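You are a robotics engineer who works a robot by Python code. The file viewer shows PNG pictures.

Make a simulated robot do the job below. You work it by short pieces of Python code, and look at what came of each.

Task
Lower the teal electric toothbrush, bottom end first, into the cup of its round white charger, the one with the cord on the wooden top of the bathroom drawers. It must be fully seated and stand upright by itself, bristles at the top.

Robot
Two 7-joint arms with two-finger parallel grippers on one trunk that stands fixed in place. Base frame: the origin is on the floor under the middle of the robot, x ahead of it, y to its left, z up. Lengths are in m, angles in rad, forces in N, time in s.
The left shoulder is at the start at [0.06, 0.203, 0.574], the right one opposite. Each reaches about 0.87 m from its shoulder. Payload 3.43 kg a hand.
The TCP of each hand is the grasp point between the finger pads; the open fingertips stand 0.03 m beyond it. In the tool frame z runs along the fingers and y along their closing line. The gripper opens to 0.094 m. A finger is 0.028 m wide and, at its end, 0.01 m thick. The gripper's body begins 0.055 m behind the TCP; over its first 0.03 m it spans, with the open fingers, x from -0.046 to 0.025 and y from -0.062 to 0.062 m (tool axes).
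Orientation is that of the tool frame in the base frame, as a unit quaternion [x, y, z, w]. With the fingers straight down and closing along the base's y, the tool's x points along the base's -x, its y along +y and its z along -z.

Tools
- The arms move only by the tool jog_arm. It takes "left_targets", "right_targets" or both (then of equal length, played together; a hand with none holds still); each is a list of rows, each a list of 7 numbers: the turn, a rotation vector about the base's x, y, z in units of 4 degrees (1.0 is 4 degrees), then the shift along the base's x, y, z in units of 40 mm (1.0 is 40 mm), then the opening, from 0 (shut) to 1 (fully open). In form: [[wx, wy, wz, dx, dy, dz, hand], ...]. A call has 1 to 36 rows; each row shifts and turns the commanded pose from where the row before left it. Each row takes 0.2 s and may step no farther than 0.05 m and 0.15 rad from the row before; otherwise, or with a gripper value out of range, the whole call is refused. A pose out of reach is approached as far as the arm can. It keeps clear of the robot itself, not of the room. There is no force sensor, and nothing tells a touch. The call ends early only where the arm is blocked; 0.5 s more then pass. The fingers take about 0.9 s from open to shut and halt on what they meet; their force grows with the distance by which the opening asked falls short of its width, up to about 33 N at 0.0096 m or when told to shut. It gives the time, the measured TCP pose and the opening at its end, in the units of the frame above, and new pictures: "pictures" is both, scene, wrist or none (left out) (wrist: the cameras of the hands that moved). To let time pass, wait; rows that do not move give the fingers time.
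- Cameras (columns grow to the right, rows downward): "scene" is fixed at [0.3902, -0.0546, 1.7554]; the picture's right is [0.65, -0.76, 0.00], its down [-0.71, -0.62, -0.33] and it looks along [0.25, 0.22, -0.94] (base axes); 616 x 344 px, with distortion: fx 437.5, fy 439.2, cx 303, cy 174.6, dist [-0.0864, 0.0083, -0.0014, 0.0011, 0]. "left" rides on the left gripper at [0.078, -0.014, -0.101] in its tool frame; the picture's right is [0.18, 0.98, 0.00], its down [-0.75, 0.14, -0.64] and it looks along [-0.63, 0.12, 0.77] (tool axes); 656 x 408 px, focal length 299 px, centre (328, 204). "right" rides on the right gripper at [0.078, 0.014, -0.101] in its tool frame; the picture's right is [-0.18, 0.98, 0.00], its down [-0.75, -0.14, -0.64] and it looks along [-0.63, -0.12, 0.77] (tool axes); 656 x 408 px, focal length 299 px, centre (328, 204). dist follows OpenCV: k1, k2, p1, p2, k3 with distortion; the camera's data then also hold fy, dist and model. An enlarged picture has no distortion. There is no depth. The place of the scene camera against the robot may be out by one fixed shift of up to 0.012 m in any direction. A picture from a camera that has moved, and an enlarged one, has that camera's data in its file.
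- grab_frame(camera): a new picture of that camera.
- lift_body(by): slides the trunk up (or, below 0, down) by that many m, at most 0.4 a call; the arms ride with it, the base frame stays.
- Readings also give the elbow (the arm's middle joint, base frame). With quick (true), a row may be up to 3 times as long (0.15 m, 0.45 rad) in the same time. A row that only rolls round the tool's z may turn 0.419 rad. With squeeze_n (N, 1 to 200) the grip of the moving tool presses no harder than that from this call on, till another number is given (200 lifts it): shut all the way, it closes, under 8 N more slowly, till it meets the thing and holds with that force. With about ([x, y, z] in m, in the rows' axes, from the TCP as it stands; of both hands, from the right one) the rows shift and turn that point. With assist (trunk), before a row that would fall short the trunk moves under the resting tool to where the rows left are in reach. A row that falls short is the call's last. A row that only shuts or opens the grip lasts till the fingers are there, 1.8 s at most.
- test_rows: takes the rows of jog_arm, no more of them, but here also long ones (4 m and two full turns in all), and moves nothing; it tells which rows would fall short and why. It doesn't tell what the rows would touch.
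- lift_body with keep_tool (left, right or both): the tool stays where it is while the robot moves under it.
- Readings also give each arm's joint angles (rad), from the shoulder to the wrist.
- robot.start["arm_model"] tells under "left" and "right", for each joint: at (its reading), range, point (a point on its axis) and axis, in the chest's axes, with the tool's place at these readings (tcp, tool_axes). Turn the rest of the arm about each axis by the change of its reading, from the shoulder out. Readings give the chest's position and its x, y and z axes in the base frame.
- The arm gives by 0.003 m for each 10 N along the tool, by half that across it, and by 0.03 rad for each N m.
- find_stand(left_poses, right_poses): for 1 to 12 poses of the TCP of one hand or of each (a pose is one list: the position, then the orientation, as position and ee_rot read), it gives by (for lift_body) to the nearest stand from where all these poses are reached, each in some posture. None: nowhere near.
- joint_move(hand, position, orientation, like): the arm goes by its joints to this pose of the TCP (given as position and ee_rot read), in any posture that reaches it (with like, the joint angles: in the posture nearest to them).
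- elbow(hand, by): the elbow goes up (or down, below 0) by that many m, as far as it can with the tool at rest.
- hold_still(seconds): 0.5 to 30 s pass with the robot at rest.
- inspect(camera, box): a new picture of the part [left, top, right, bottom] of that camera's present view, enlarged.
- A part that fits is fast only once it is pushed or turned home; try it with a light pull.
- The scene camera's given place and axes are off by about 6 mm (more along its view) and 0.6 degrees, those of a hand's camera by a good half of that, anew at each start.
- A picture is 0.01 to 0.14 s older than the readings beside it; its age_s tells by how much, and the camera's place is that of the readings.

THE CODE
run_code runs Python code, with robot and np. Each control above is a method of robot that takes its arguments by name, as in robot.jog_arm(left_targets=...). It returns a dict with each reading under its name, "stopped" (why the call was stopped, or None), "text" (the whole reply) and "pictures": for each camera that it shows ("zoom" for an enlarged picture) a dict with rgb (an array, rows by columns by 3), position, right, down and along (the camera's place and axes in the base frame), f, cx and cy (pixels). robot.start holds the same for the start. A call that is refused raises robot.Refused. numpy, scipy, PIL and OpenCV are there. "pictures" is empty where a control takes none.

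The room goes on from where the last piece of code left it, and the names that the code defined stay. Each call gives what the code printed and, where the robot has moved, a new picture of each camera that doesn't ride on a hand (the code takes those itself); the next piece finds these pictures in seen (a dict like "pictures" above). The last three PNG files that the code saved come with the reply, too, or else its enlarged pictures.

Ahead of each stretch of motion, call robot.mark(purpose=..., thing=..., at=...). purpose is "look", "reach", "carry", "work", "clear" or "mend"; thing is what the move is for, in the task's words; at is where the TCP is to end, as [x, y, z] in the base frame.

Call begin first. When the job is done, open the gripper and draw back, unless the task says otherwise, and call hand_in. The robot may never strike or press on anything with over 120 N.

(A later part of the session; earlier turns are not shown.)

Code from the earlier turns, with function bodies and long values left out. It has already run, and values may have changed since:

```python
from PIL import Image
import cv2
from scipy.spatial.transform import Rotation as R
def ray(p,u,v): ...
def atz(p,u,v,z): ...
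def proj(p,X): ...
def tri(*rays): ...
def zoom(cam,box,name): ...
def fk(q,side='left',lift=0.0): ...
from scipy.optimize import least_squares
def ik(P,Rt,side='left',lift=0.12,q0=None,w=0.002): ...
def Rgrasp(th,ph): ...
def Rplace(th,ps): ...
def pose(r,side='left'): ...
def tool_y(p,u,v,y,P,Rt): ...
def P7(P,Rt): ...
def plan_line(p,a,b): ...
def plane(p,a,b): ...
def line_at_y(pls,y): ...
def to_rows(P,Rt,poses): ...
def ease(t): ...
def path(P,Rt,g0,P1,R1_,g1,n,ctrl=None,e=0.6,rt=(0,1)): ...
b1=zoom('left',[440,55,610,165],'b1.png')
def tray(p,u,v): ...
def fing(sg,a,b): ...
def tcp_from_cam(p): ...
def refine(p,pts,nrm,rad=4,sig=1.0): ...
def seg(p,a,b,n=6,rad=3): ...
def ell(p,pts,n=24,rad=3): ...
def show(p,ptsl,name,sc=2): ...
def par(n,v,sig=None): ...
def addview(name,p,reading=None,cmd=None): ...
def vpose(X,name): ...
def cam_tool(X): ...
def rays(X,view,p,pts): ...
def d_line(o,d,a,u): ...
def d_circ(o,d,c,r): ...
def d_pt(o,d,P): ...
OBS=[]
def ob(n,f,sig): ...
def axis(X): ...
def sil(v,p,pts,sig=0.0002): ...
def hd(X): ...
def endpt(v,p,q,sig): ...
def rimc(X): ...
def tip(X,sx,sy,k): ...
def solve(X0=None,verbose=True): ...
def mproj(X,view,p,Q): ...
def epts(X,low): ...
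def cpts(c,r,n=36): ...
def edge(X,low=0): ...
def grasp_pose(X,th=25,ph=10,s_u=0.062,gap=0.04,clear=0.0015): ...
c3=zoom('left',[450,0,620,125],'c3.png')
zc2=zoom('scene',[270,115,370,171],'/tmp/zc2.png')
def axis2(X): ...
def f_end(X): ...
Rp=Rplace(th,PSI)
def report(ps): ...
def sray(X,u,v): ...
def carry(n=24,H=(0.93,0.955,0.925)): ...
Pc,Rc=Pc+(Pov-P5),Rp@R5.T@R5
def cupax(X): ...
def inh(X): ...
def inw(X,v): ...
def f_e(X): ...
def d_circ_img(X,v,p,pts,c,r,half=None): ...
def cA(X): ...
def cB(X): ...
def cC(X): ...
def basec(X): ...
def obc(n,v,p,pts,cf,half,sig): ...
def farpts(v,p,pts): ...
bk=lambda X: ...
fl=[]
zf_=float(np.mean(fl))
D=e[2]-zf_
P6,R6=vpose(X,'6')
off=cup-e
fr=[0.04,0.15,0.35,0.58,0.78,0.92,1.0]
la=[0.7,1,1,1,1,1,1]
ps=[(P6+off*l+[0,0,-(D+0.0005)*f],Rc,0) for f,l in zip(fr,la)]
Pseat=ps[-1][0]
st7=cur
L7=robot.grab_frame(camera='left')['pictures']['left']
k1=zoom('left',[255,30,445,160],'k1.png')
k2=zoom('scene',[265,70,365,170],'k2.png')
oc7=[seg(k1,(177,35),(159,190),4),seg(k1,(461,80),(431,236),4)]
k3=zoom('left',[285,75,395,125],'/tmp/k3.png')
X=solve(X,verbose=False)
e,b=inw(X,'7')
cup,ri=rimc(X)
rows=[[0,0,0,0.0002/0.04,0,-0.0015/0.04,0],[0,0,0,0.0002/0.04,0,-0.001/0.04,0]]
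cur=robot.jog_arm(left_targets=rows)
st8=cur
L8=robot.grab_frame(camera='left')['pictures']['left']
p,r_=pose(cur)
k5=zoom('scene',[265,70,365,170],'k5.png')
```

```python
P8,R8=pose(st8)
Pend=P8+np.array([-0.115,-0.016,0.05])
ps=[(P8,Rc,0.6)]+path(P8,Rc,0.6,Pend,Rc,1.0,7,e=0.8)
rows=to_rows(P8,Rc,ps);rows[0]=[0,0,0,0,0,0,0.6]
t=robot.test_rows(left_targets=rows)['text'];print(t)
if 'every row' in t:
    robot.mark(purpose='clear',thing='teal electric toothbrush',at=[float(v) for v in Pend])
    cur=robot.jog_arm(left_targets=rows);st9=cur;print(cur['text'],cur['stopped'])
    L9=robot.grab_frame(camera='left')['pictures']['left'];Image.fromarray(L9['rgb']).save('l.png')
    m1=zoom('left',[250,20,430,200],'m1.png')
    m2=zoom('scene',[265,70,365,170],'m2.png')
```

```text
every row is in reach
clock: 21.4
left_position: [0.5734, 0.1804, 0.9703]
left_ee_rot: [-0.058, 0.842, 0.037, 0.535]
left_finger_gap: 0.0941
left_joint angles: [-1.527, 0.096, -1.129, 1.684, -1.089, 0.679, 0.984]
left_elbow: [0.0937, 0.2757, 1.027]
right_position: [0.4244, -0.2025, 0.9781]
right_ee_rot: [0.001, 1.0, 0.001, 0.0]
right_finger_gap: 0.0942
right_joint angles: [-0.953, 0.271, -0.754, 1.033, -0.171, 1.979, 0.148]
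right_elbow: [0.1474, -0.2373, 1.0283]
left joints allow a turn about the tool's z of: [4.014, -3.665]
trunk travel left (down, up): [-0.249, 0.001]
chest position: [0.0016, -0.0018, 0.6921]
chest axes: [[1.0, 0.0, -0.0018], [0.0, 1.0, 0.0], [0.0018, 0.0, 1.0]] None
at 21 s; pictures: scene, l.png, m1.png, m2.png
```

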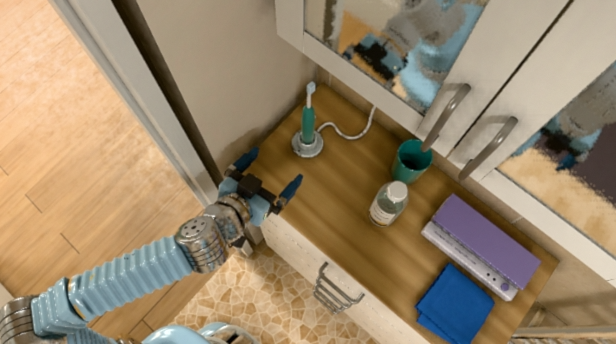

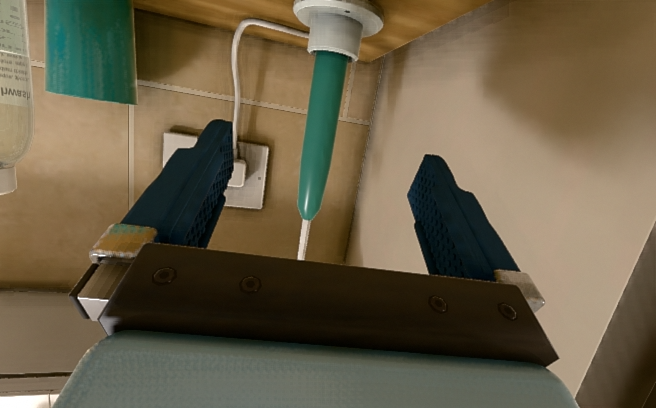

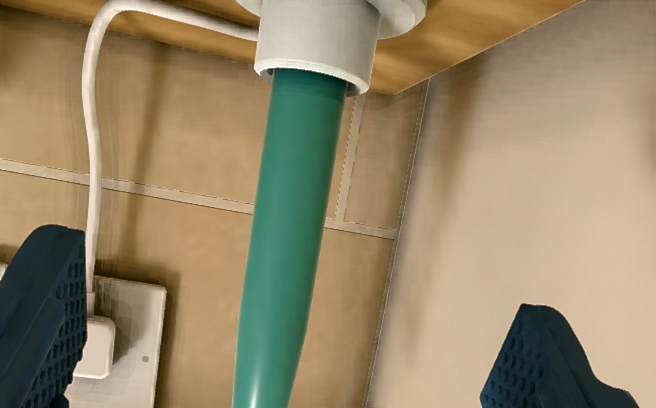

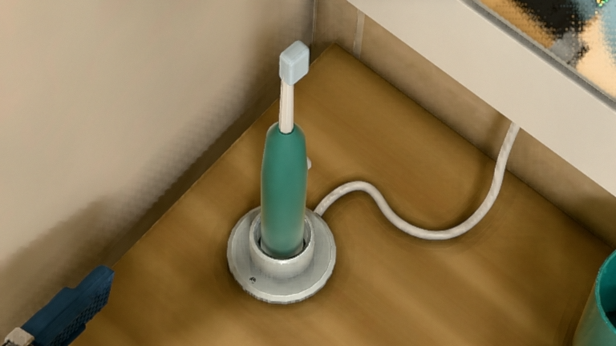

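```python
addview('9',L9,st9)
m3=zoom('left',[270,160,370,260],'/tmp/m3.png');m4=zoom('scene',[270,60,350,130],'/tmp/m4.png')
tiles=[]
for i in range(8):
    p=robot.inspect(camera='left',box=[285,0,395,66])['pictures']['zoom']
    tiles.append(cv2.resize(p['rgb'],(328,197)))
    if i<7: h=robot.hold_still(seconds=0.5);print(h['clock'],end=' ')
Image.fromarray(np.vstack([np.hstack(tiles[:4]),np.hstack(tiles[4:])])).save('led.png')
show(m3,[],'o1.png',1);show(m4,[],'o2.png',2)
```

```text
21.9 22.4 22.9 23.4 23.9 24.4 24.9
at 25 s; pictures: scene, led.png, o1.png, o2.png
```

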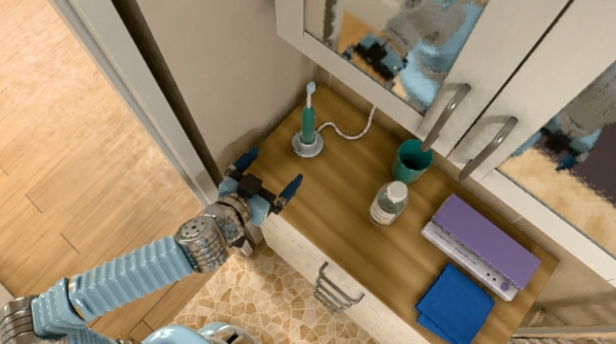

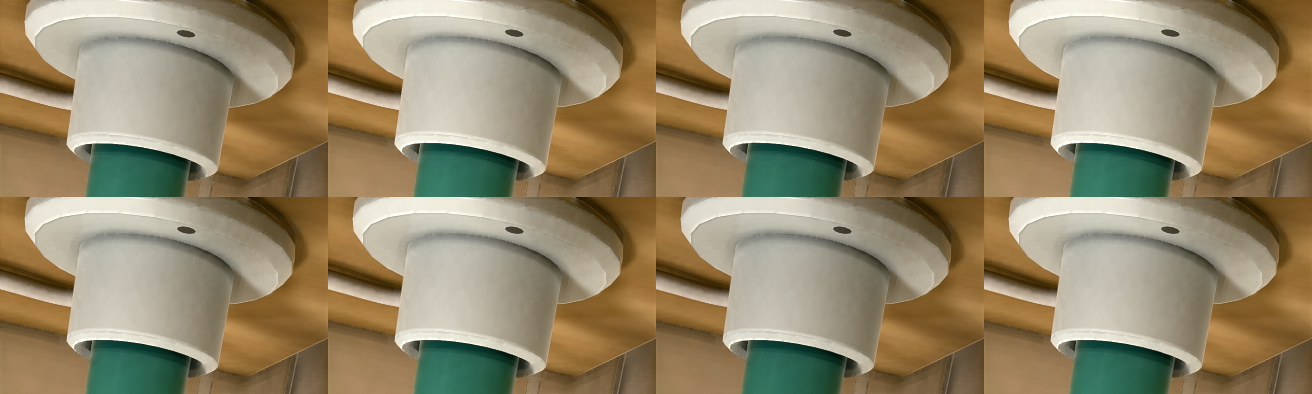

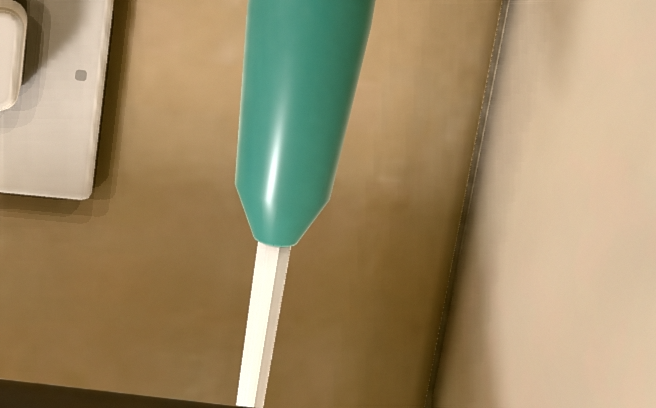

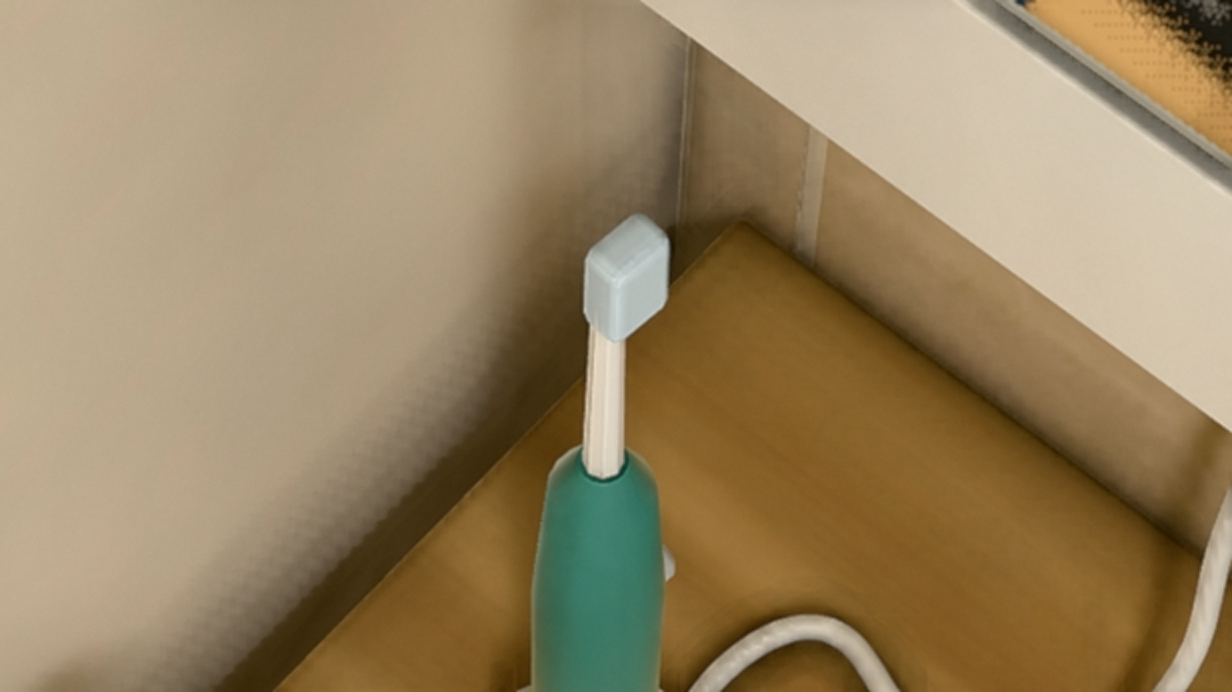

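```python
par('fin',[0.712,0.2,0.863,0,0])
def fin(X): f=X['fin'];b=np.array([f[3],f[4],1]);return f[:3],b/np.linalg.norm(b)
m5=zoom('left',[285,0,395,66],'/tmp/m5.png')
ob('neck9',lambda X:d_pt(*rays(X,'9',m3,[(275.5,241.5)]),fin(X)[0]+fin(X)[1]*X['sn'][0]),0.0005)
ob('neck9S',lambda X:d_pt(*rays(X,'S',m4,[(302,229)]),fin(X)[0]+fin(X)[1]*X['sn'][0]),0.0005)
s9=[seg(m1,(271,90),(245,275),5,2),seg(m1,(346,100),(316,275),5,2)]
for pts in s9: ob('sil9',lambda X,pts=pts:np.abs(d_line(*rays(X,'9',m1,pts),*fin(X)))-X['br'][4],0.0003)
for pts in [seg(m2,(261.5,185),(260.5,235),4,2),seg(m2,(306.5,180),(304,235),4,2)]:
    ob('sil9S',lambda X,pts=pts:np.abs(d_line(*rays(X,'S',m2,pts),*fin(X)))-X['br'][4],0.0005)
for pts in [seg(m1,(261,5),(255,62),3,2),seg(m1,(379,22),(369,84),3,2)]:
    ob('oc9',lambda X,pts=pts:np.abs(d_line(*rays(X,'9',m1,pts),*cupax(X)))-X['ro'][0],0.0003)
obc('B9','9',m1,seg(m1,(285,68.5),(330,75),3,3),cB,'near',0.0003)
X=solve(X,verbose=False)
e,b=fin(X);cup,ri=rimc(X);print('end-cup',(e-cup).round(4),'tilt',np.degrees(b[:2]).round(2),'held',(inw(X,'7')[0]-cup).round(4),X['sn'])
print([(n,round(float(np.sqrt(np.mean(np.square(f(X)))))*1000,2)) for n,f,sg in OBS[-9:]])
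q1=zoom('scene',[285,125,335,165],'/tmp/q1.png')
show(m5,[mproj(X,'9',m5,cpts(*f(X))) for f in(cB,cC,basec)],'o1.png');show(q1,[],'o2.png');show(b1,[],'o3.png',1)
```

```text
end-cup [-0.0014 -0.0006 -0.0207] tilt [0.4  0.13] held [-0.0018 -0.0005 -0.0215] [0.16207901]
[('neck9', 0.1), ('neck9S', 0.25), ('sil9', 0.3), ('sil9', 0.37), ('sil9S', 0.61), ('sil9S', 0.41), ('oc9', 0.03), ('oc9', 0.45), ('B9', 0.06)]
at 25 s; pictures: o1.png, o2.png, o3.png
```

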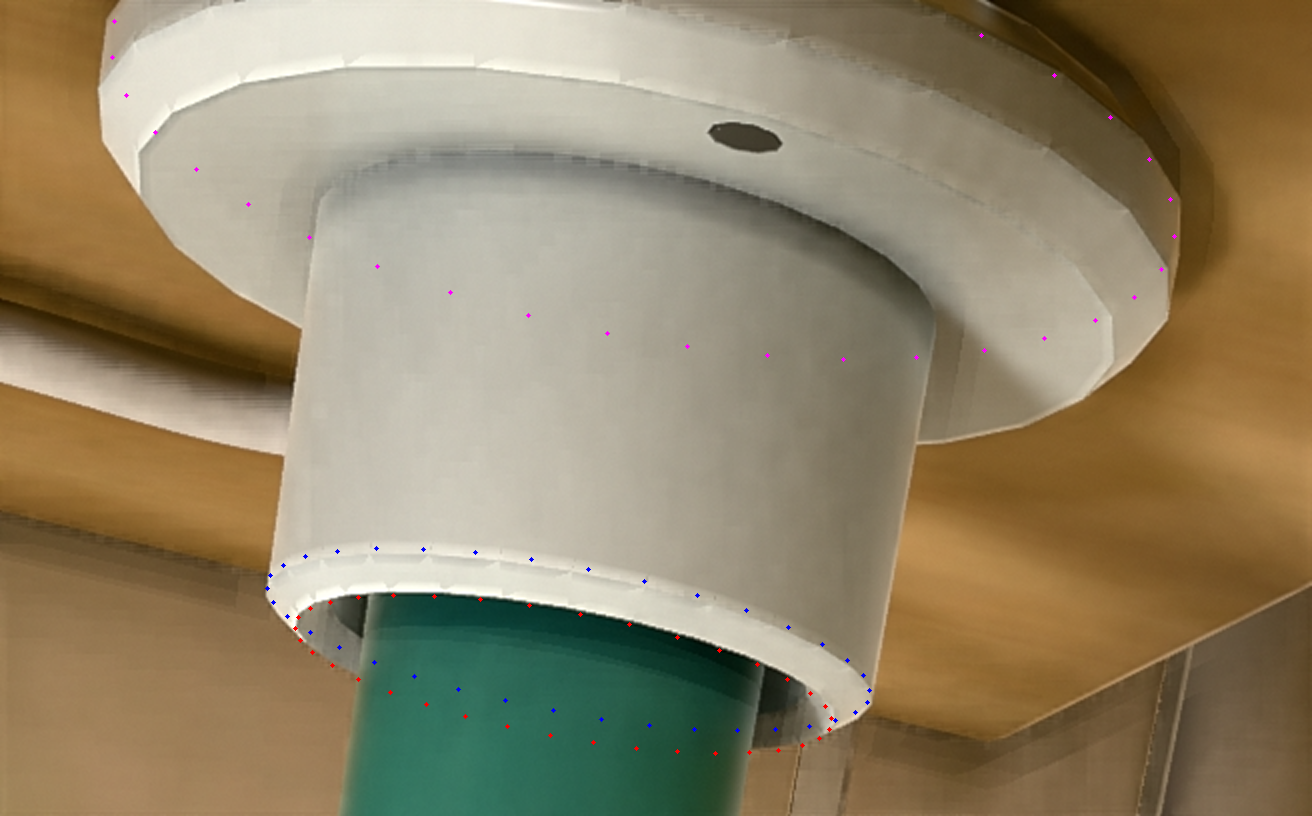

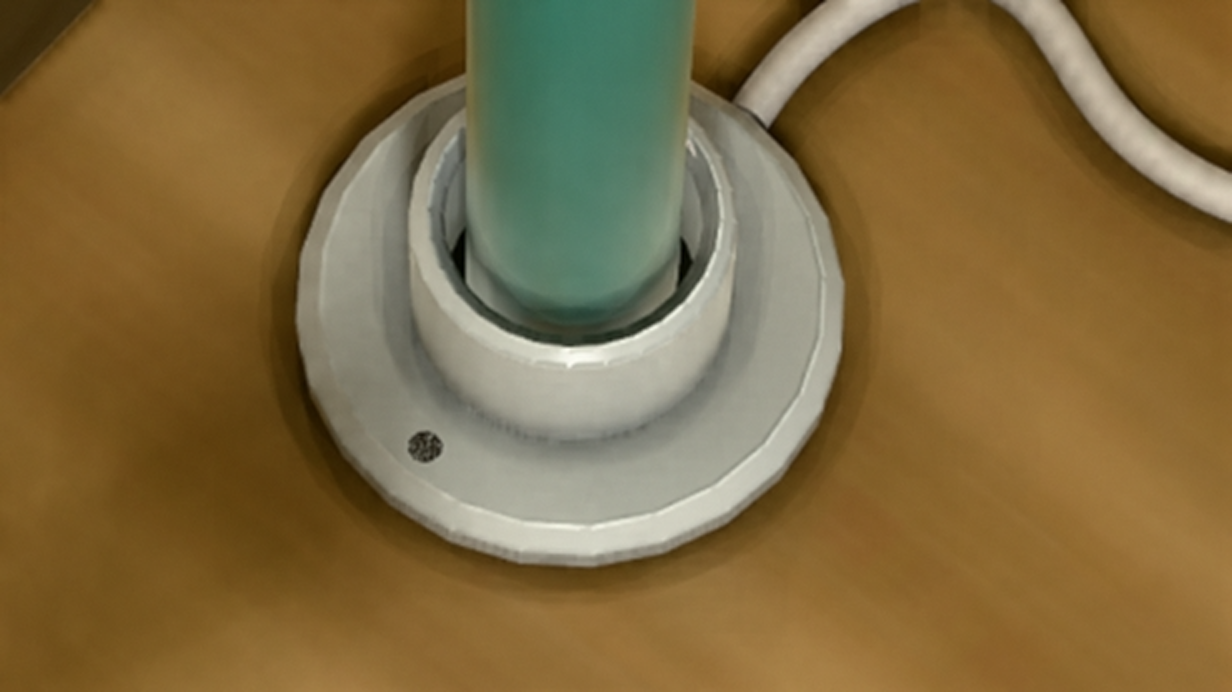

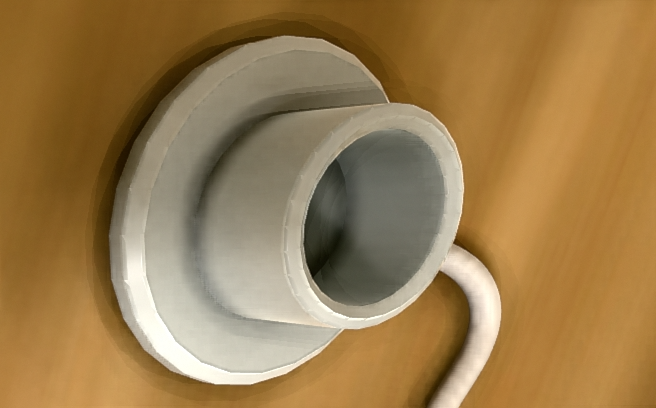

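```python
tiles=[];vals=[]
for i in range(16):
    h=robot.hold_still(seconds=0.7)
    p=robot.inspect(camera='left',box=[285,0,395,66])['pictures']['zoom']
    tiles.append(cv2.resize(p['rgb'],(328,197)));vals.append((h['clock'],p['rgb'][65:72,364:382].mean((0,1)).round().tolist()))
print(vals)
Image.fromarray(np.vstack([np.hstack(tiles[4*k:4*k+4]) for k in range(4)])).save('led.png')
# base top and floor
def fitc(obs,z0,r0):
    o=least_squares(lambda x:np.concatenate([d_circ_img(X,v,p,pts,np.array([cup[0],cup[1],x[0]]),x[1],hf) for v,p,pts,hf in obs]),[z0,r0],x_scale=0.001,diff_step=1e-4);return o.x.round(4),np.sqrt(np.mean(o.fun**2)).round(5)
print('rim z',cup[2],'table',X['tab'][1])
print('base top',fitc([('9',m5,[(87,57),(122,41),(172,34),(238,33),(312,41),(392,60),(465,85),(520,117),(550,150),(556,178),(70,80)],None),('2',b1,[(237,69),(200,99),(170,142),(151,190),(145,240),(150,290),(170,330),(200,360),(240,372)],None)],0.862,0.031))
print('floor',fitc([('2',b1,[(337,159),(344,180),(346,200),(343,225),(330,255)],'far'),('S',zc2,[(191,148),(205,134),(231,125),(257,135),(271,150)],'far'),('3',c3,[(356,113),(364,135),(366,165),(360,205),(346,236)],'far')],0.86,0.016))
im=[cv2.resize(np.clip((a.astype(float)/255)**0.6*255,0,255).astype(np.uint8),(440,440),interpolation=cv2.INTER_CUBIC) for a in (b1['rgb'][120:320,280:480],c3['rgb'][45:285,300:540],zc2['rgb'][85:195,176:286])]
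Image.fromarray(np.hstack(im)).save('o1.png')
```

```text
[(25.6, [69.0, 64.0, 49.0]), (26.3, [72.0, 67.0, 51.0]), (27.0, [65.0, 60.0, 46.0]), (27.7, [77.0, 71.0, 55.0]), (28.4, [65.0, 60.0, 46.0]), (29.1, [63.0, 59.0, 44.0]), (29.8, [72.0, 67.0, 51.0]), (30.5, [68.0, 63.0, 48.0]), (31.2, [62.0, 57.0, 44.0]), (31.9, [65.0, 60.0, 46.0]), (32.6, [73.0, 67.0, 51.0]), (33.3, [67.0, 62.0, 47.0]), (34.0, [69.0, 64.0, 49.0]), (34.7, [70.0, 65.0, 50.0]), (35.4, [65.0, 60.0, 46.0]), (36.1, [67.0, 62.0, 47.0])]
rim z 0.8851371170183923 table 0.8507626651134652
base top (array([0.86  , 0.0328]), np.float64(0.00025))
floor (array([0.8617, 0.0159]), np.float64(0.00024))
at 36 s; pictures: scene, led.png, o1.png
```

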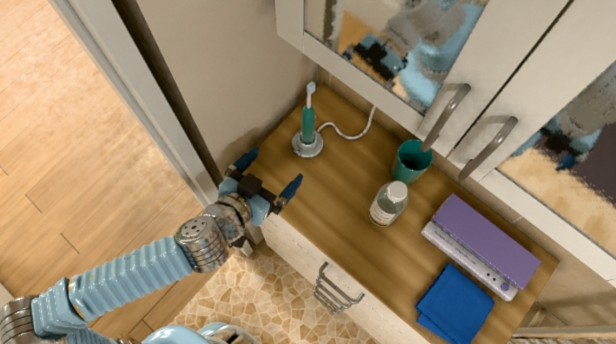

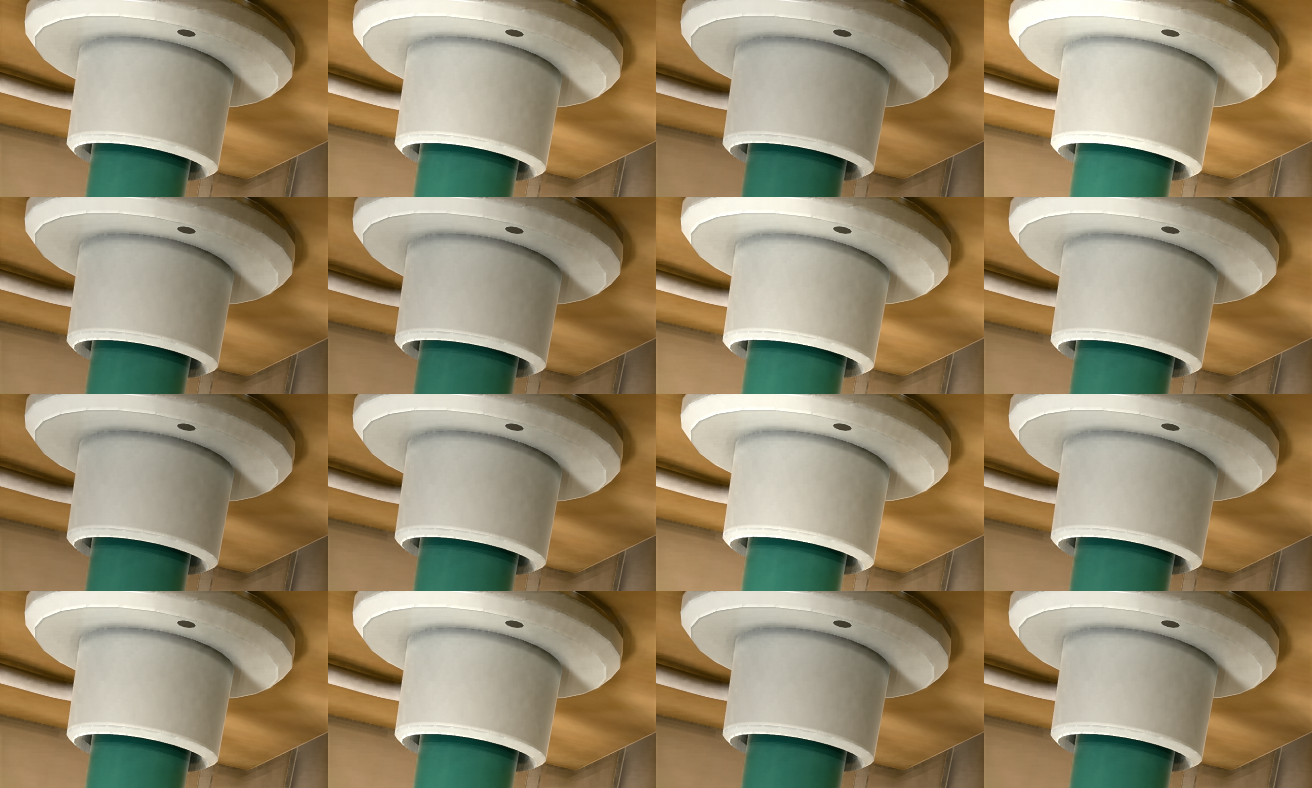

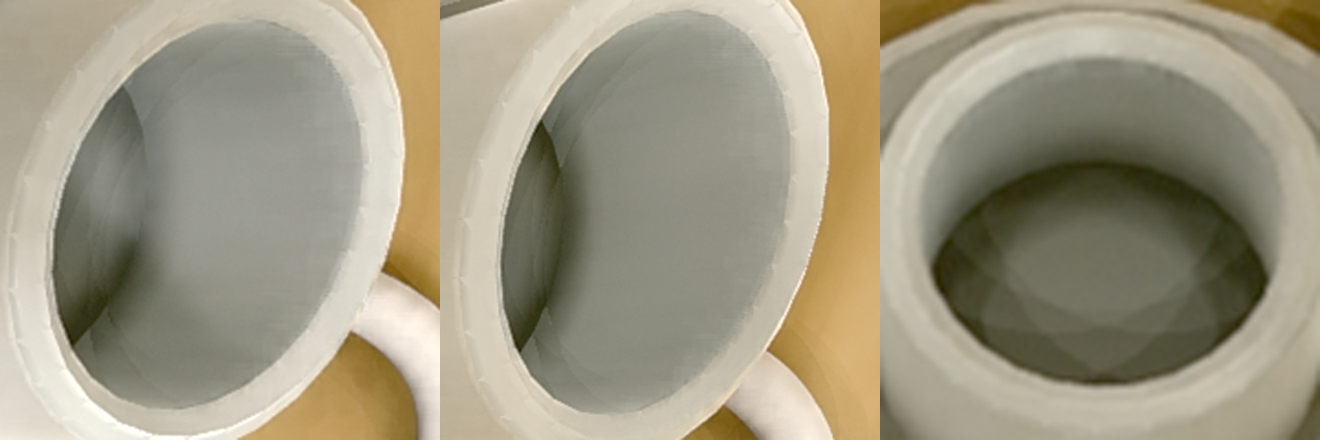

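```python
rng=np.random.default_rng(1);vals=[]
for i in range(8):
    h=robot.hold_still(seconds=float(0.5+0.6*rng.random()))
    p=robot.inspect(camera='left',box=[300+i,0,380+2*i,50+i])['pictures']['zoom']
    u=(347.4-328)/299.4*p['f']+p['cx'];v=(11.4-204)/299.4*p['f']+p['cy']
    vals.append((h['clock'],p['rgb'][int(v)-2:int(v)+3,int(u)-6:int(u)+7].mean((0,1)).round().tolist()))
print(vals)
m6=zoom('scene',[265,70,365,170],'/tmp/m6.png')
def shift(a,b,box,sr=10):
    x0,y0,x1,y1=box;up=8
    A=cv2.resize(a['rgb'][y0:y1,x0:x1],None,fx=up,fy=up,interpolation=cv2.INTER_CUBIC);B=cv2.resize(b['rgb'][y0-sr:y1+sr,x0-sr:x1+sr],None,fx=up,fy=up,interpolation=cv2.INTER_CUBIC)
    m=cv2.matchTemplate(B,A,cv2.TM_CCOEFF_NORMED);_,mx,_,loc=cv2.minMaxLoc(m);return np.array(loc)/up-sr,round(mx,3)
for n,bx in dict(head=(272,44,305,94),neck=(270,120,296,146),button=(300,156,312,175)).items(): print(n,shift(k2,k5,bx),shift(k5,m2,bx),shift(m2,m6,bx))
e7,b7=inw(X,'7');e9,b9=fin(X)
for sN in(0.10,0.162,0.225): print(sN,(mproj(X,'S',k5,e9+b9*sN)-mproj(X,'S',k5,e7+b7*sN)).round(2), 'per mm up',(mproj(X,'S',k5,e9+b9*sN+[0,0,.001])-mproj(X,'S',k5,e9+b9*sN)).round(2))
cr=[cv2.resize(L['rgb'][15:55,345:395],(400,320),interpolation=cv2.INTER_CUBIC) for L in (L7,L8)]
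Image.fromarray(np.hstack(cr)).save('o1.png')
```

```text
[(36.9, [68.0, 63.0, 48.0]), (38.0, [67.0, 62.0, 47.0]), (38.6, [68.0, 63.0, 48.0]), (39.7, [72.0, 66.0, 51.0]), (40.4, [66.0, 61.0, 47.0]), (41.2, [68.0, 63.0, 48.0]), (42.2, [63.0, 58.0, 44.0]), (42.9, [67.0, 62.0, 47.0])]
head (array([0.375, 0.125]), 0.997) (array([ 5.25, -5.75]), 0.991) (array([0., 0.]), 1.0)
neck (array([0.25 , 0.125]), 0.998) (array([ 3.75, -4.  ]), 0.99) (array([0., 0.]), 1.0)
button (array([0.125, 0.125]), 0.997) (array([ 2.375, -1.875]), 0.947) (array([0., 0.]), 0.999)
0.1 [[ 2.58 -3.47]] per mm up [[ 0.03 -0.77]]
0.162 [[ 4.04 -5.29]] per mm up [[ 0.03 -0.88]]
0.225 [[ 5.74 -7.36]] per mm up [[ 0.03 -1.02]]
at 43 s; pictures: scene, m6.png, o1.png
```

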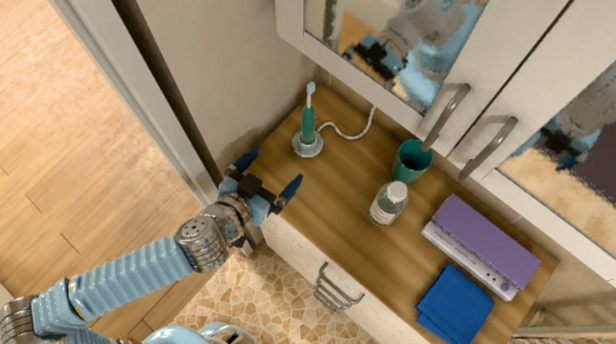

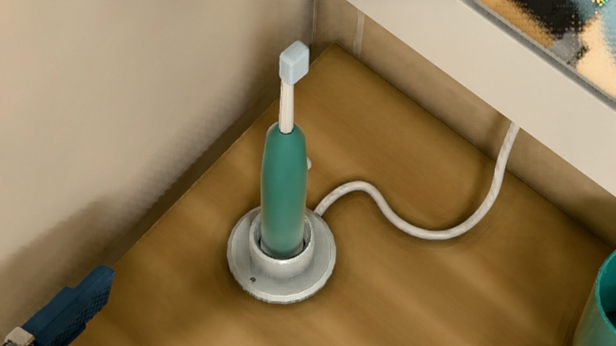

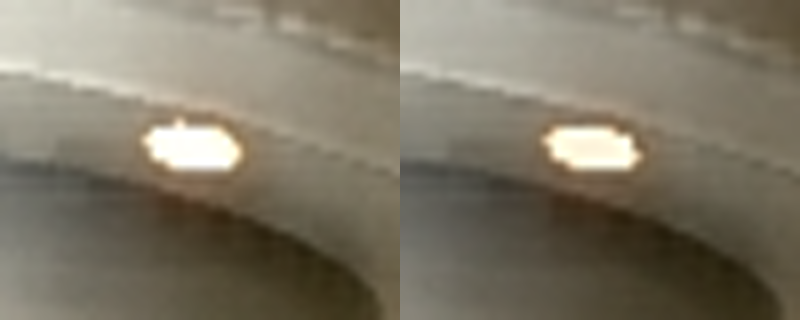

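Request:
hand_in()

```text
Handed in.
```

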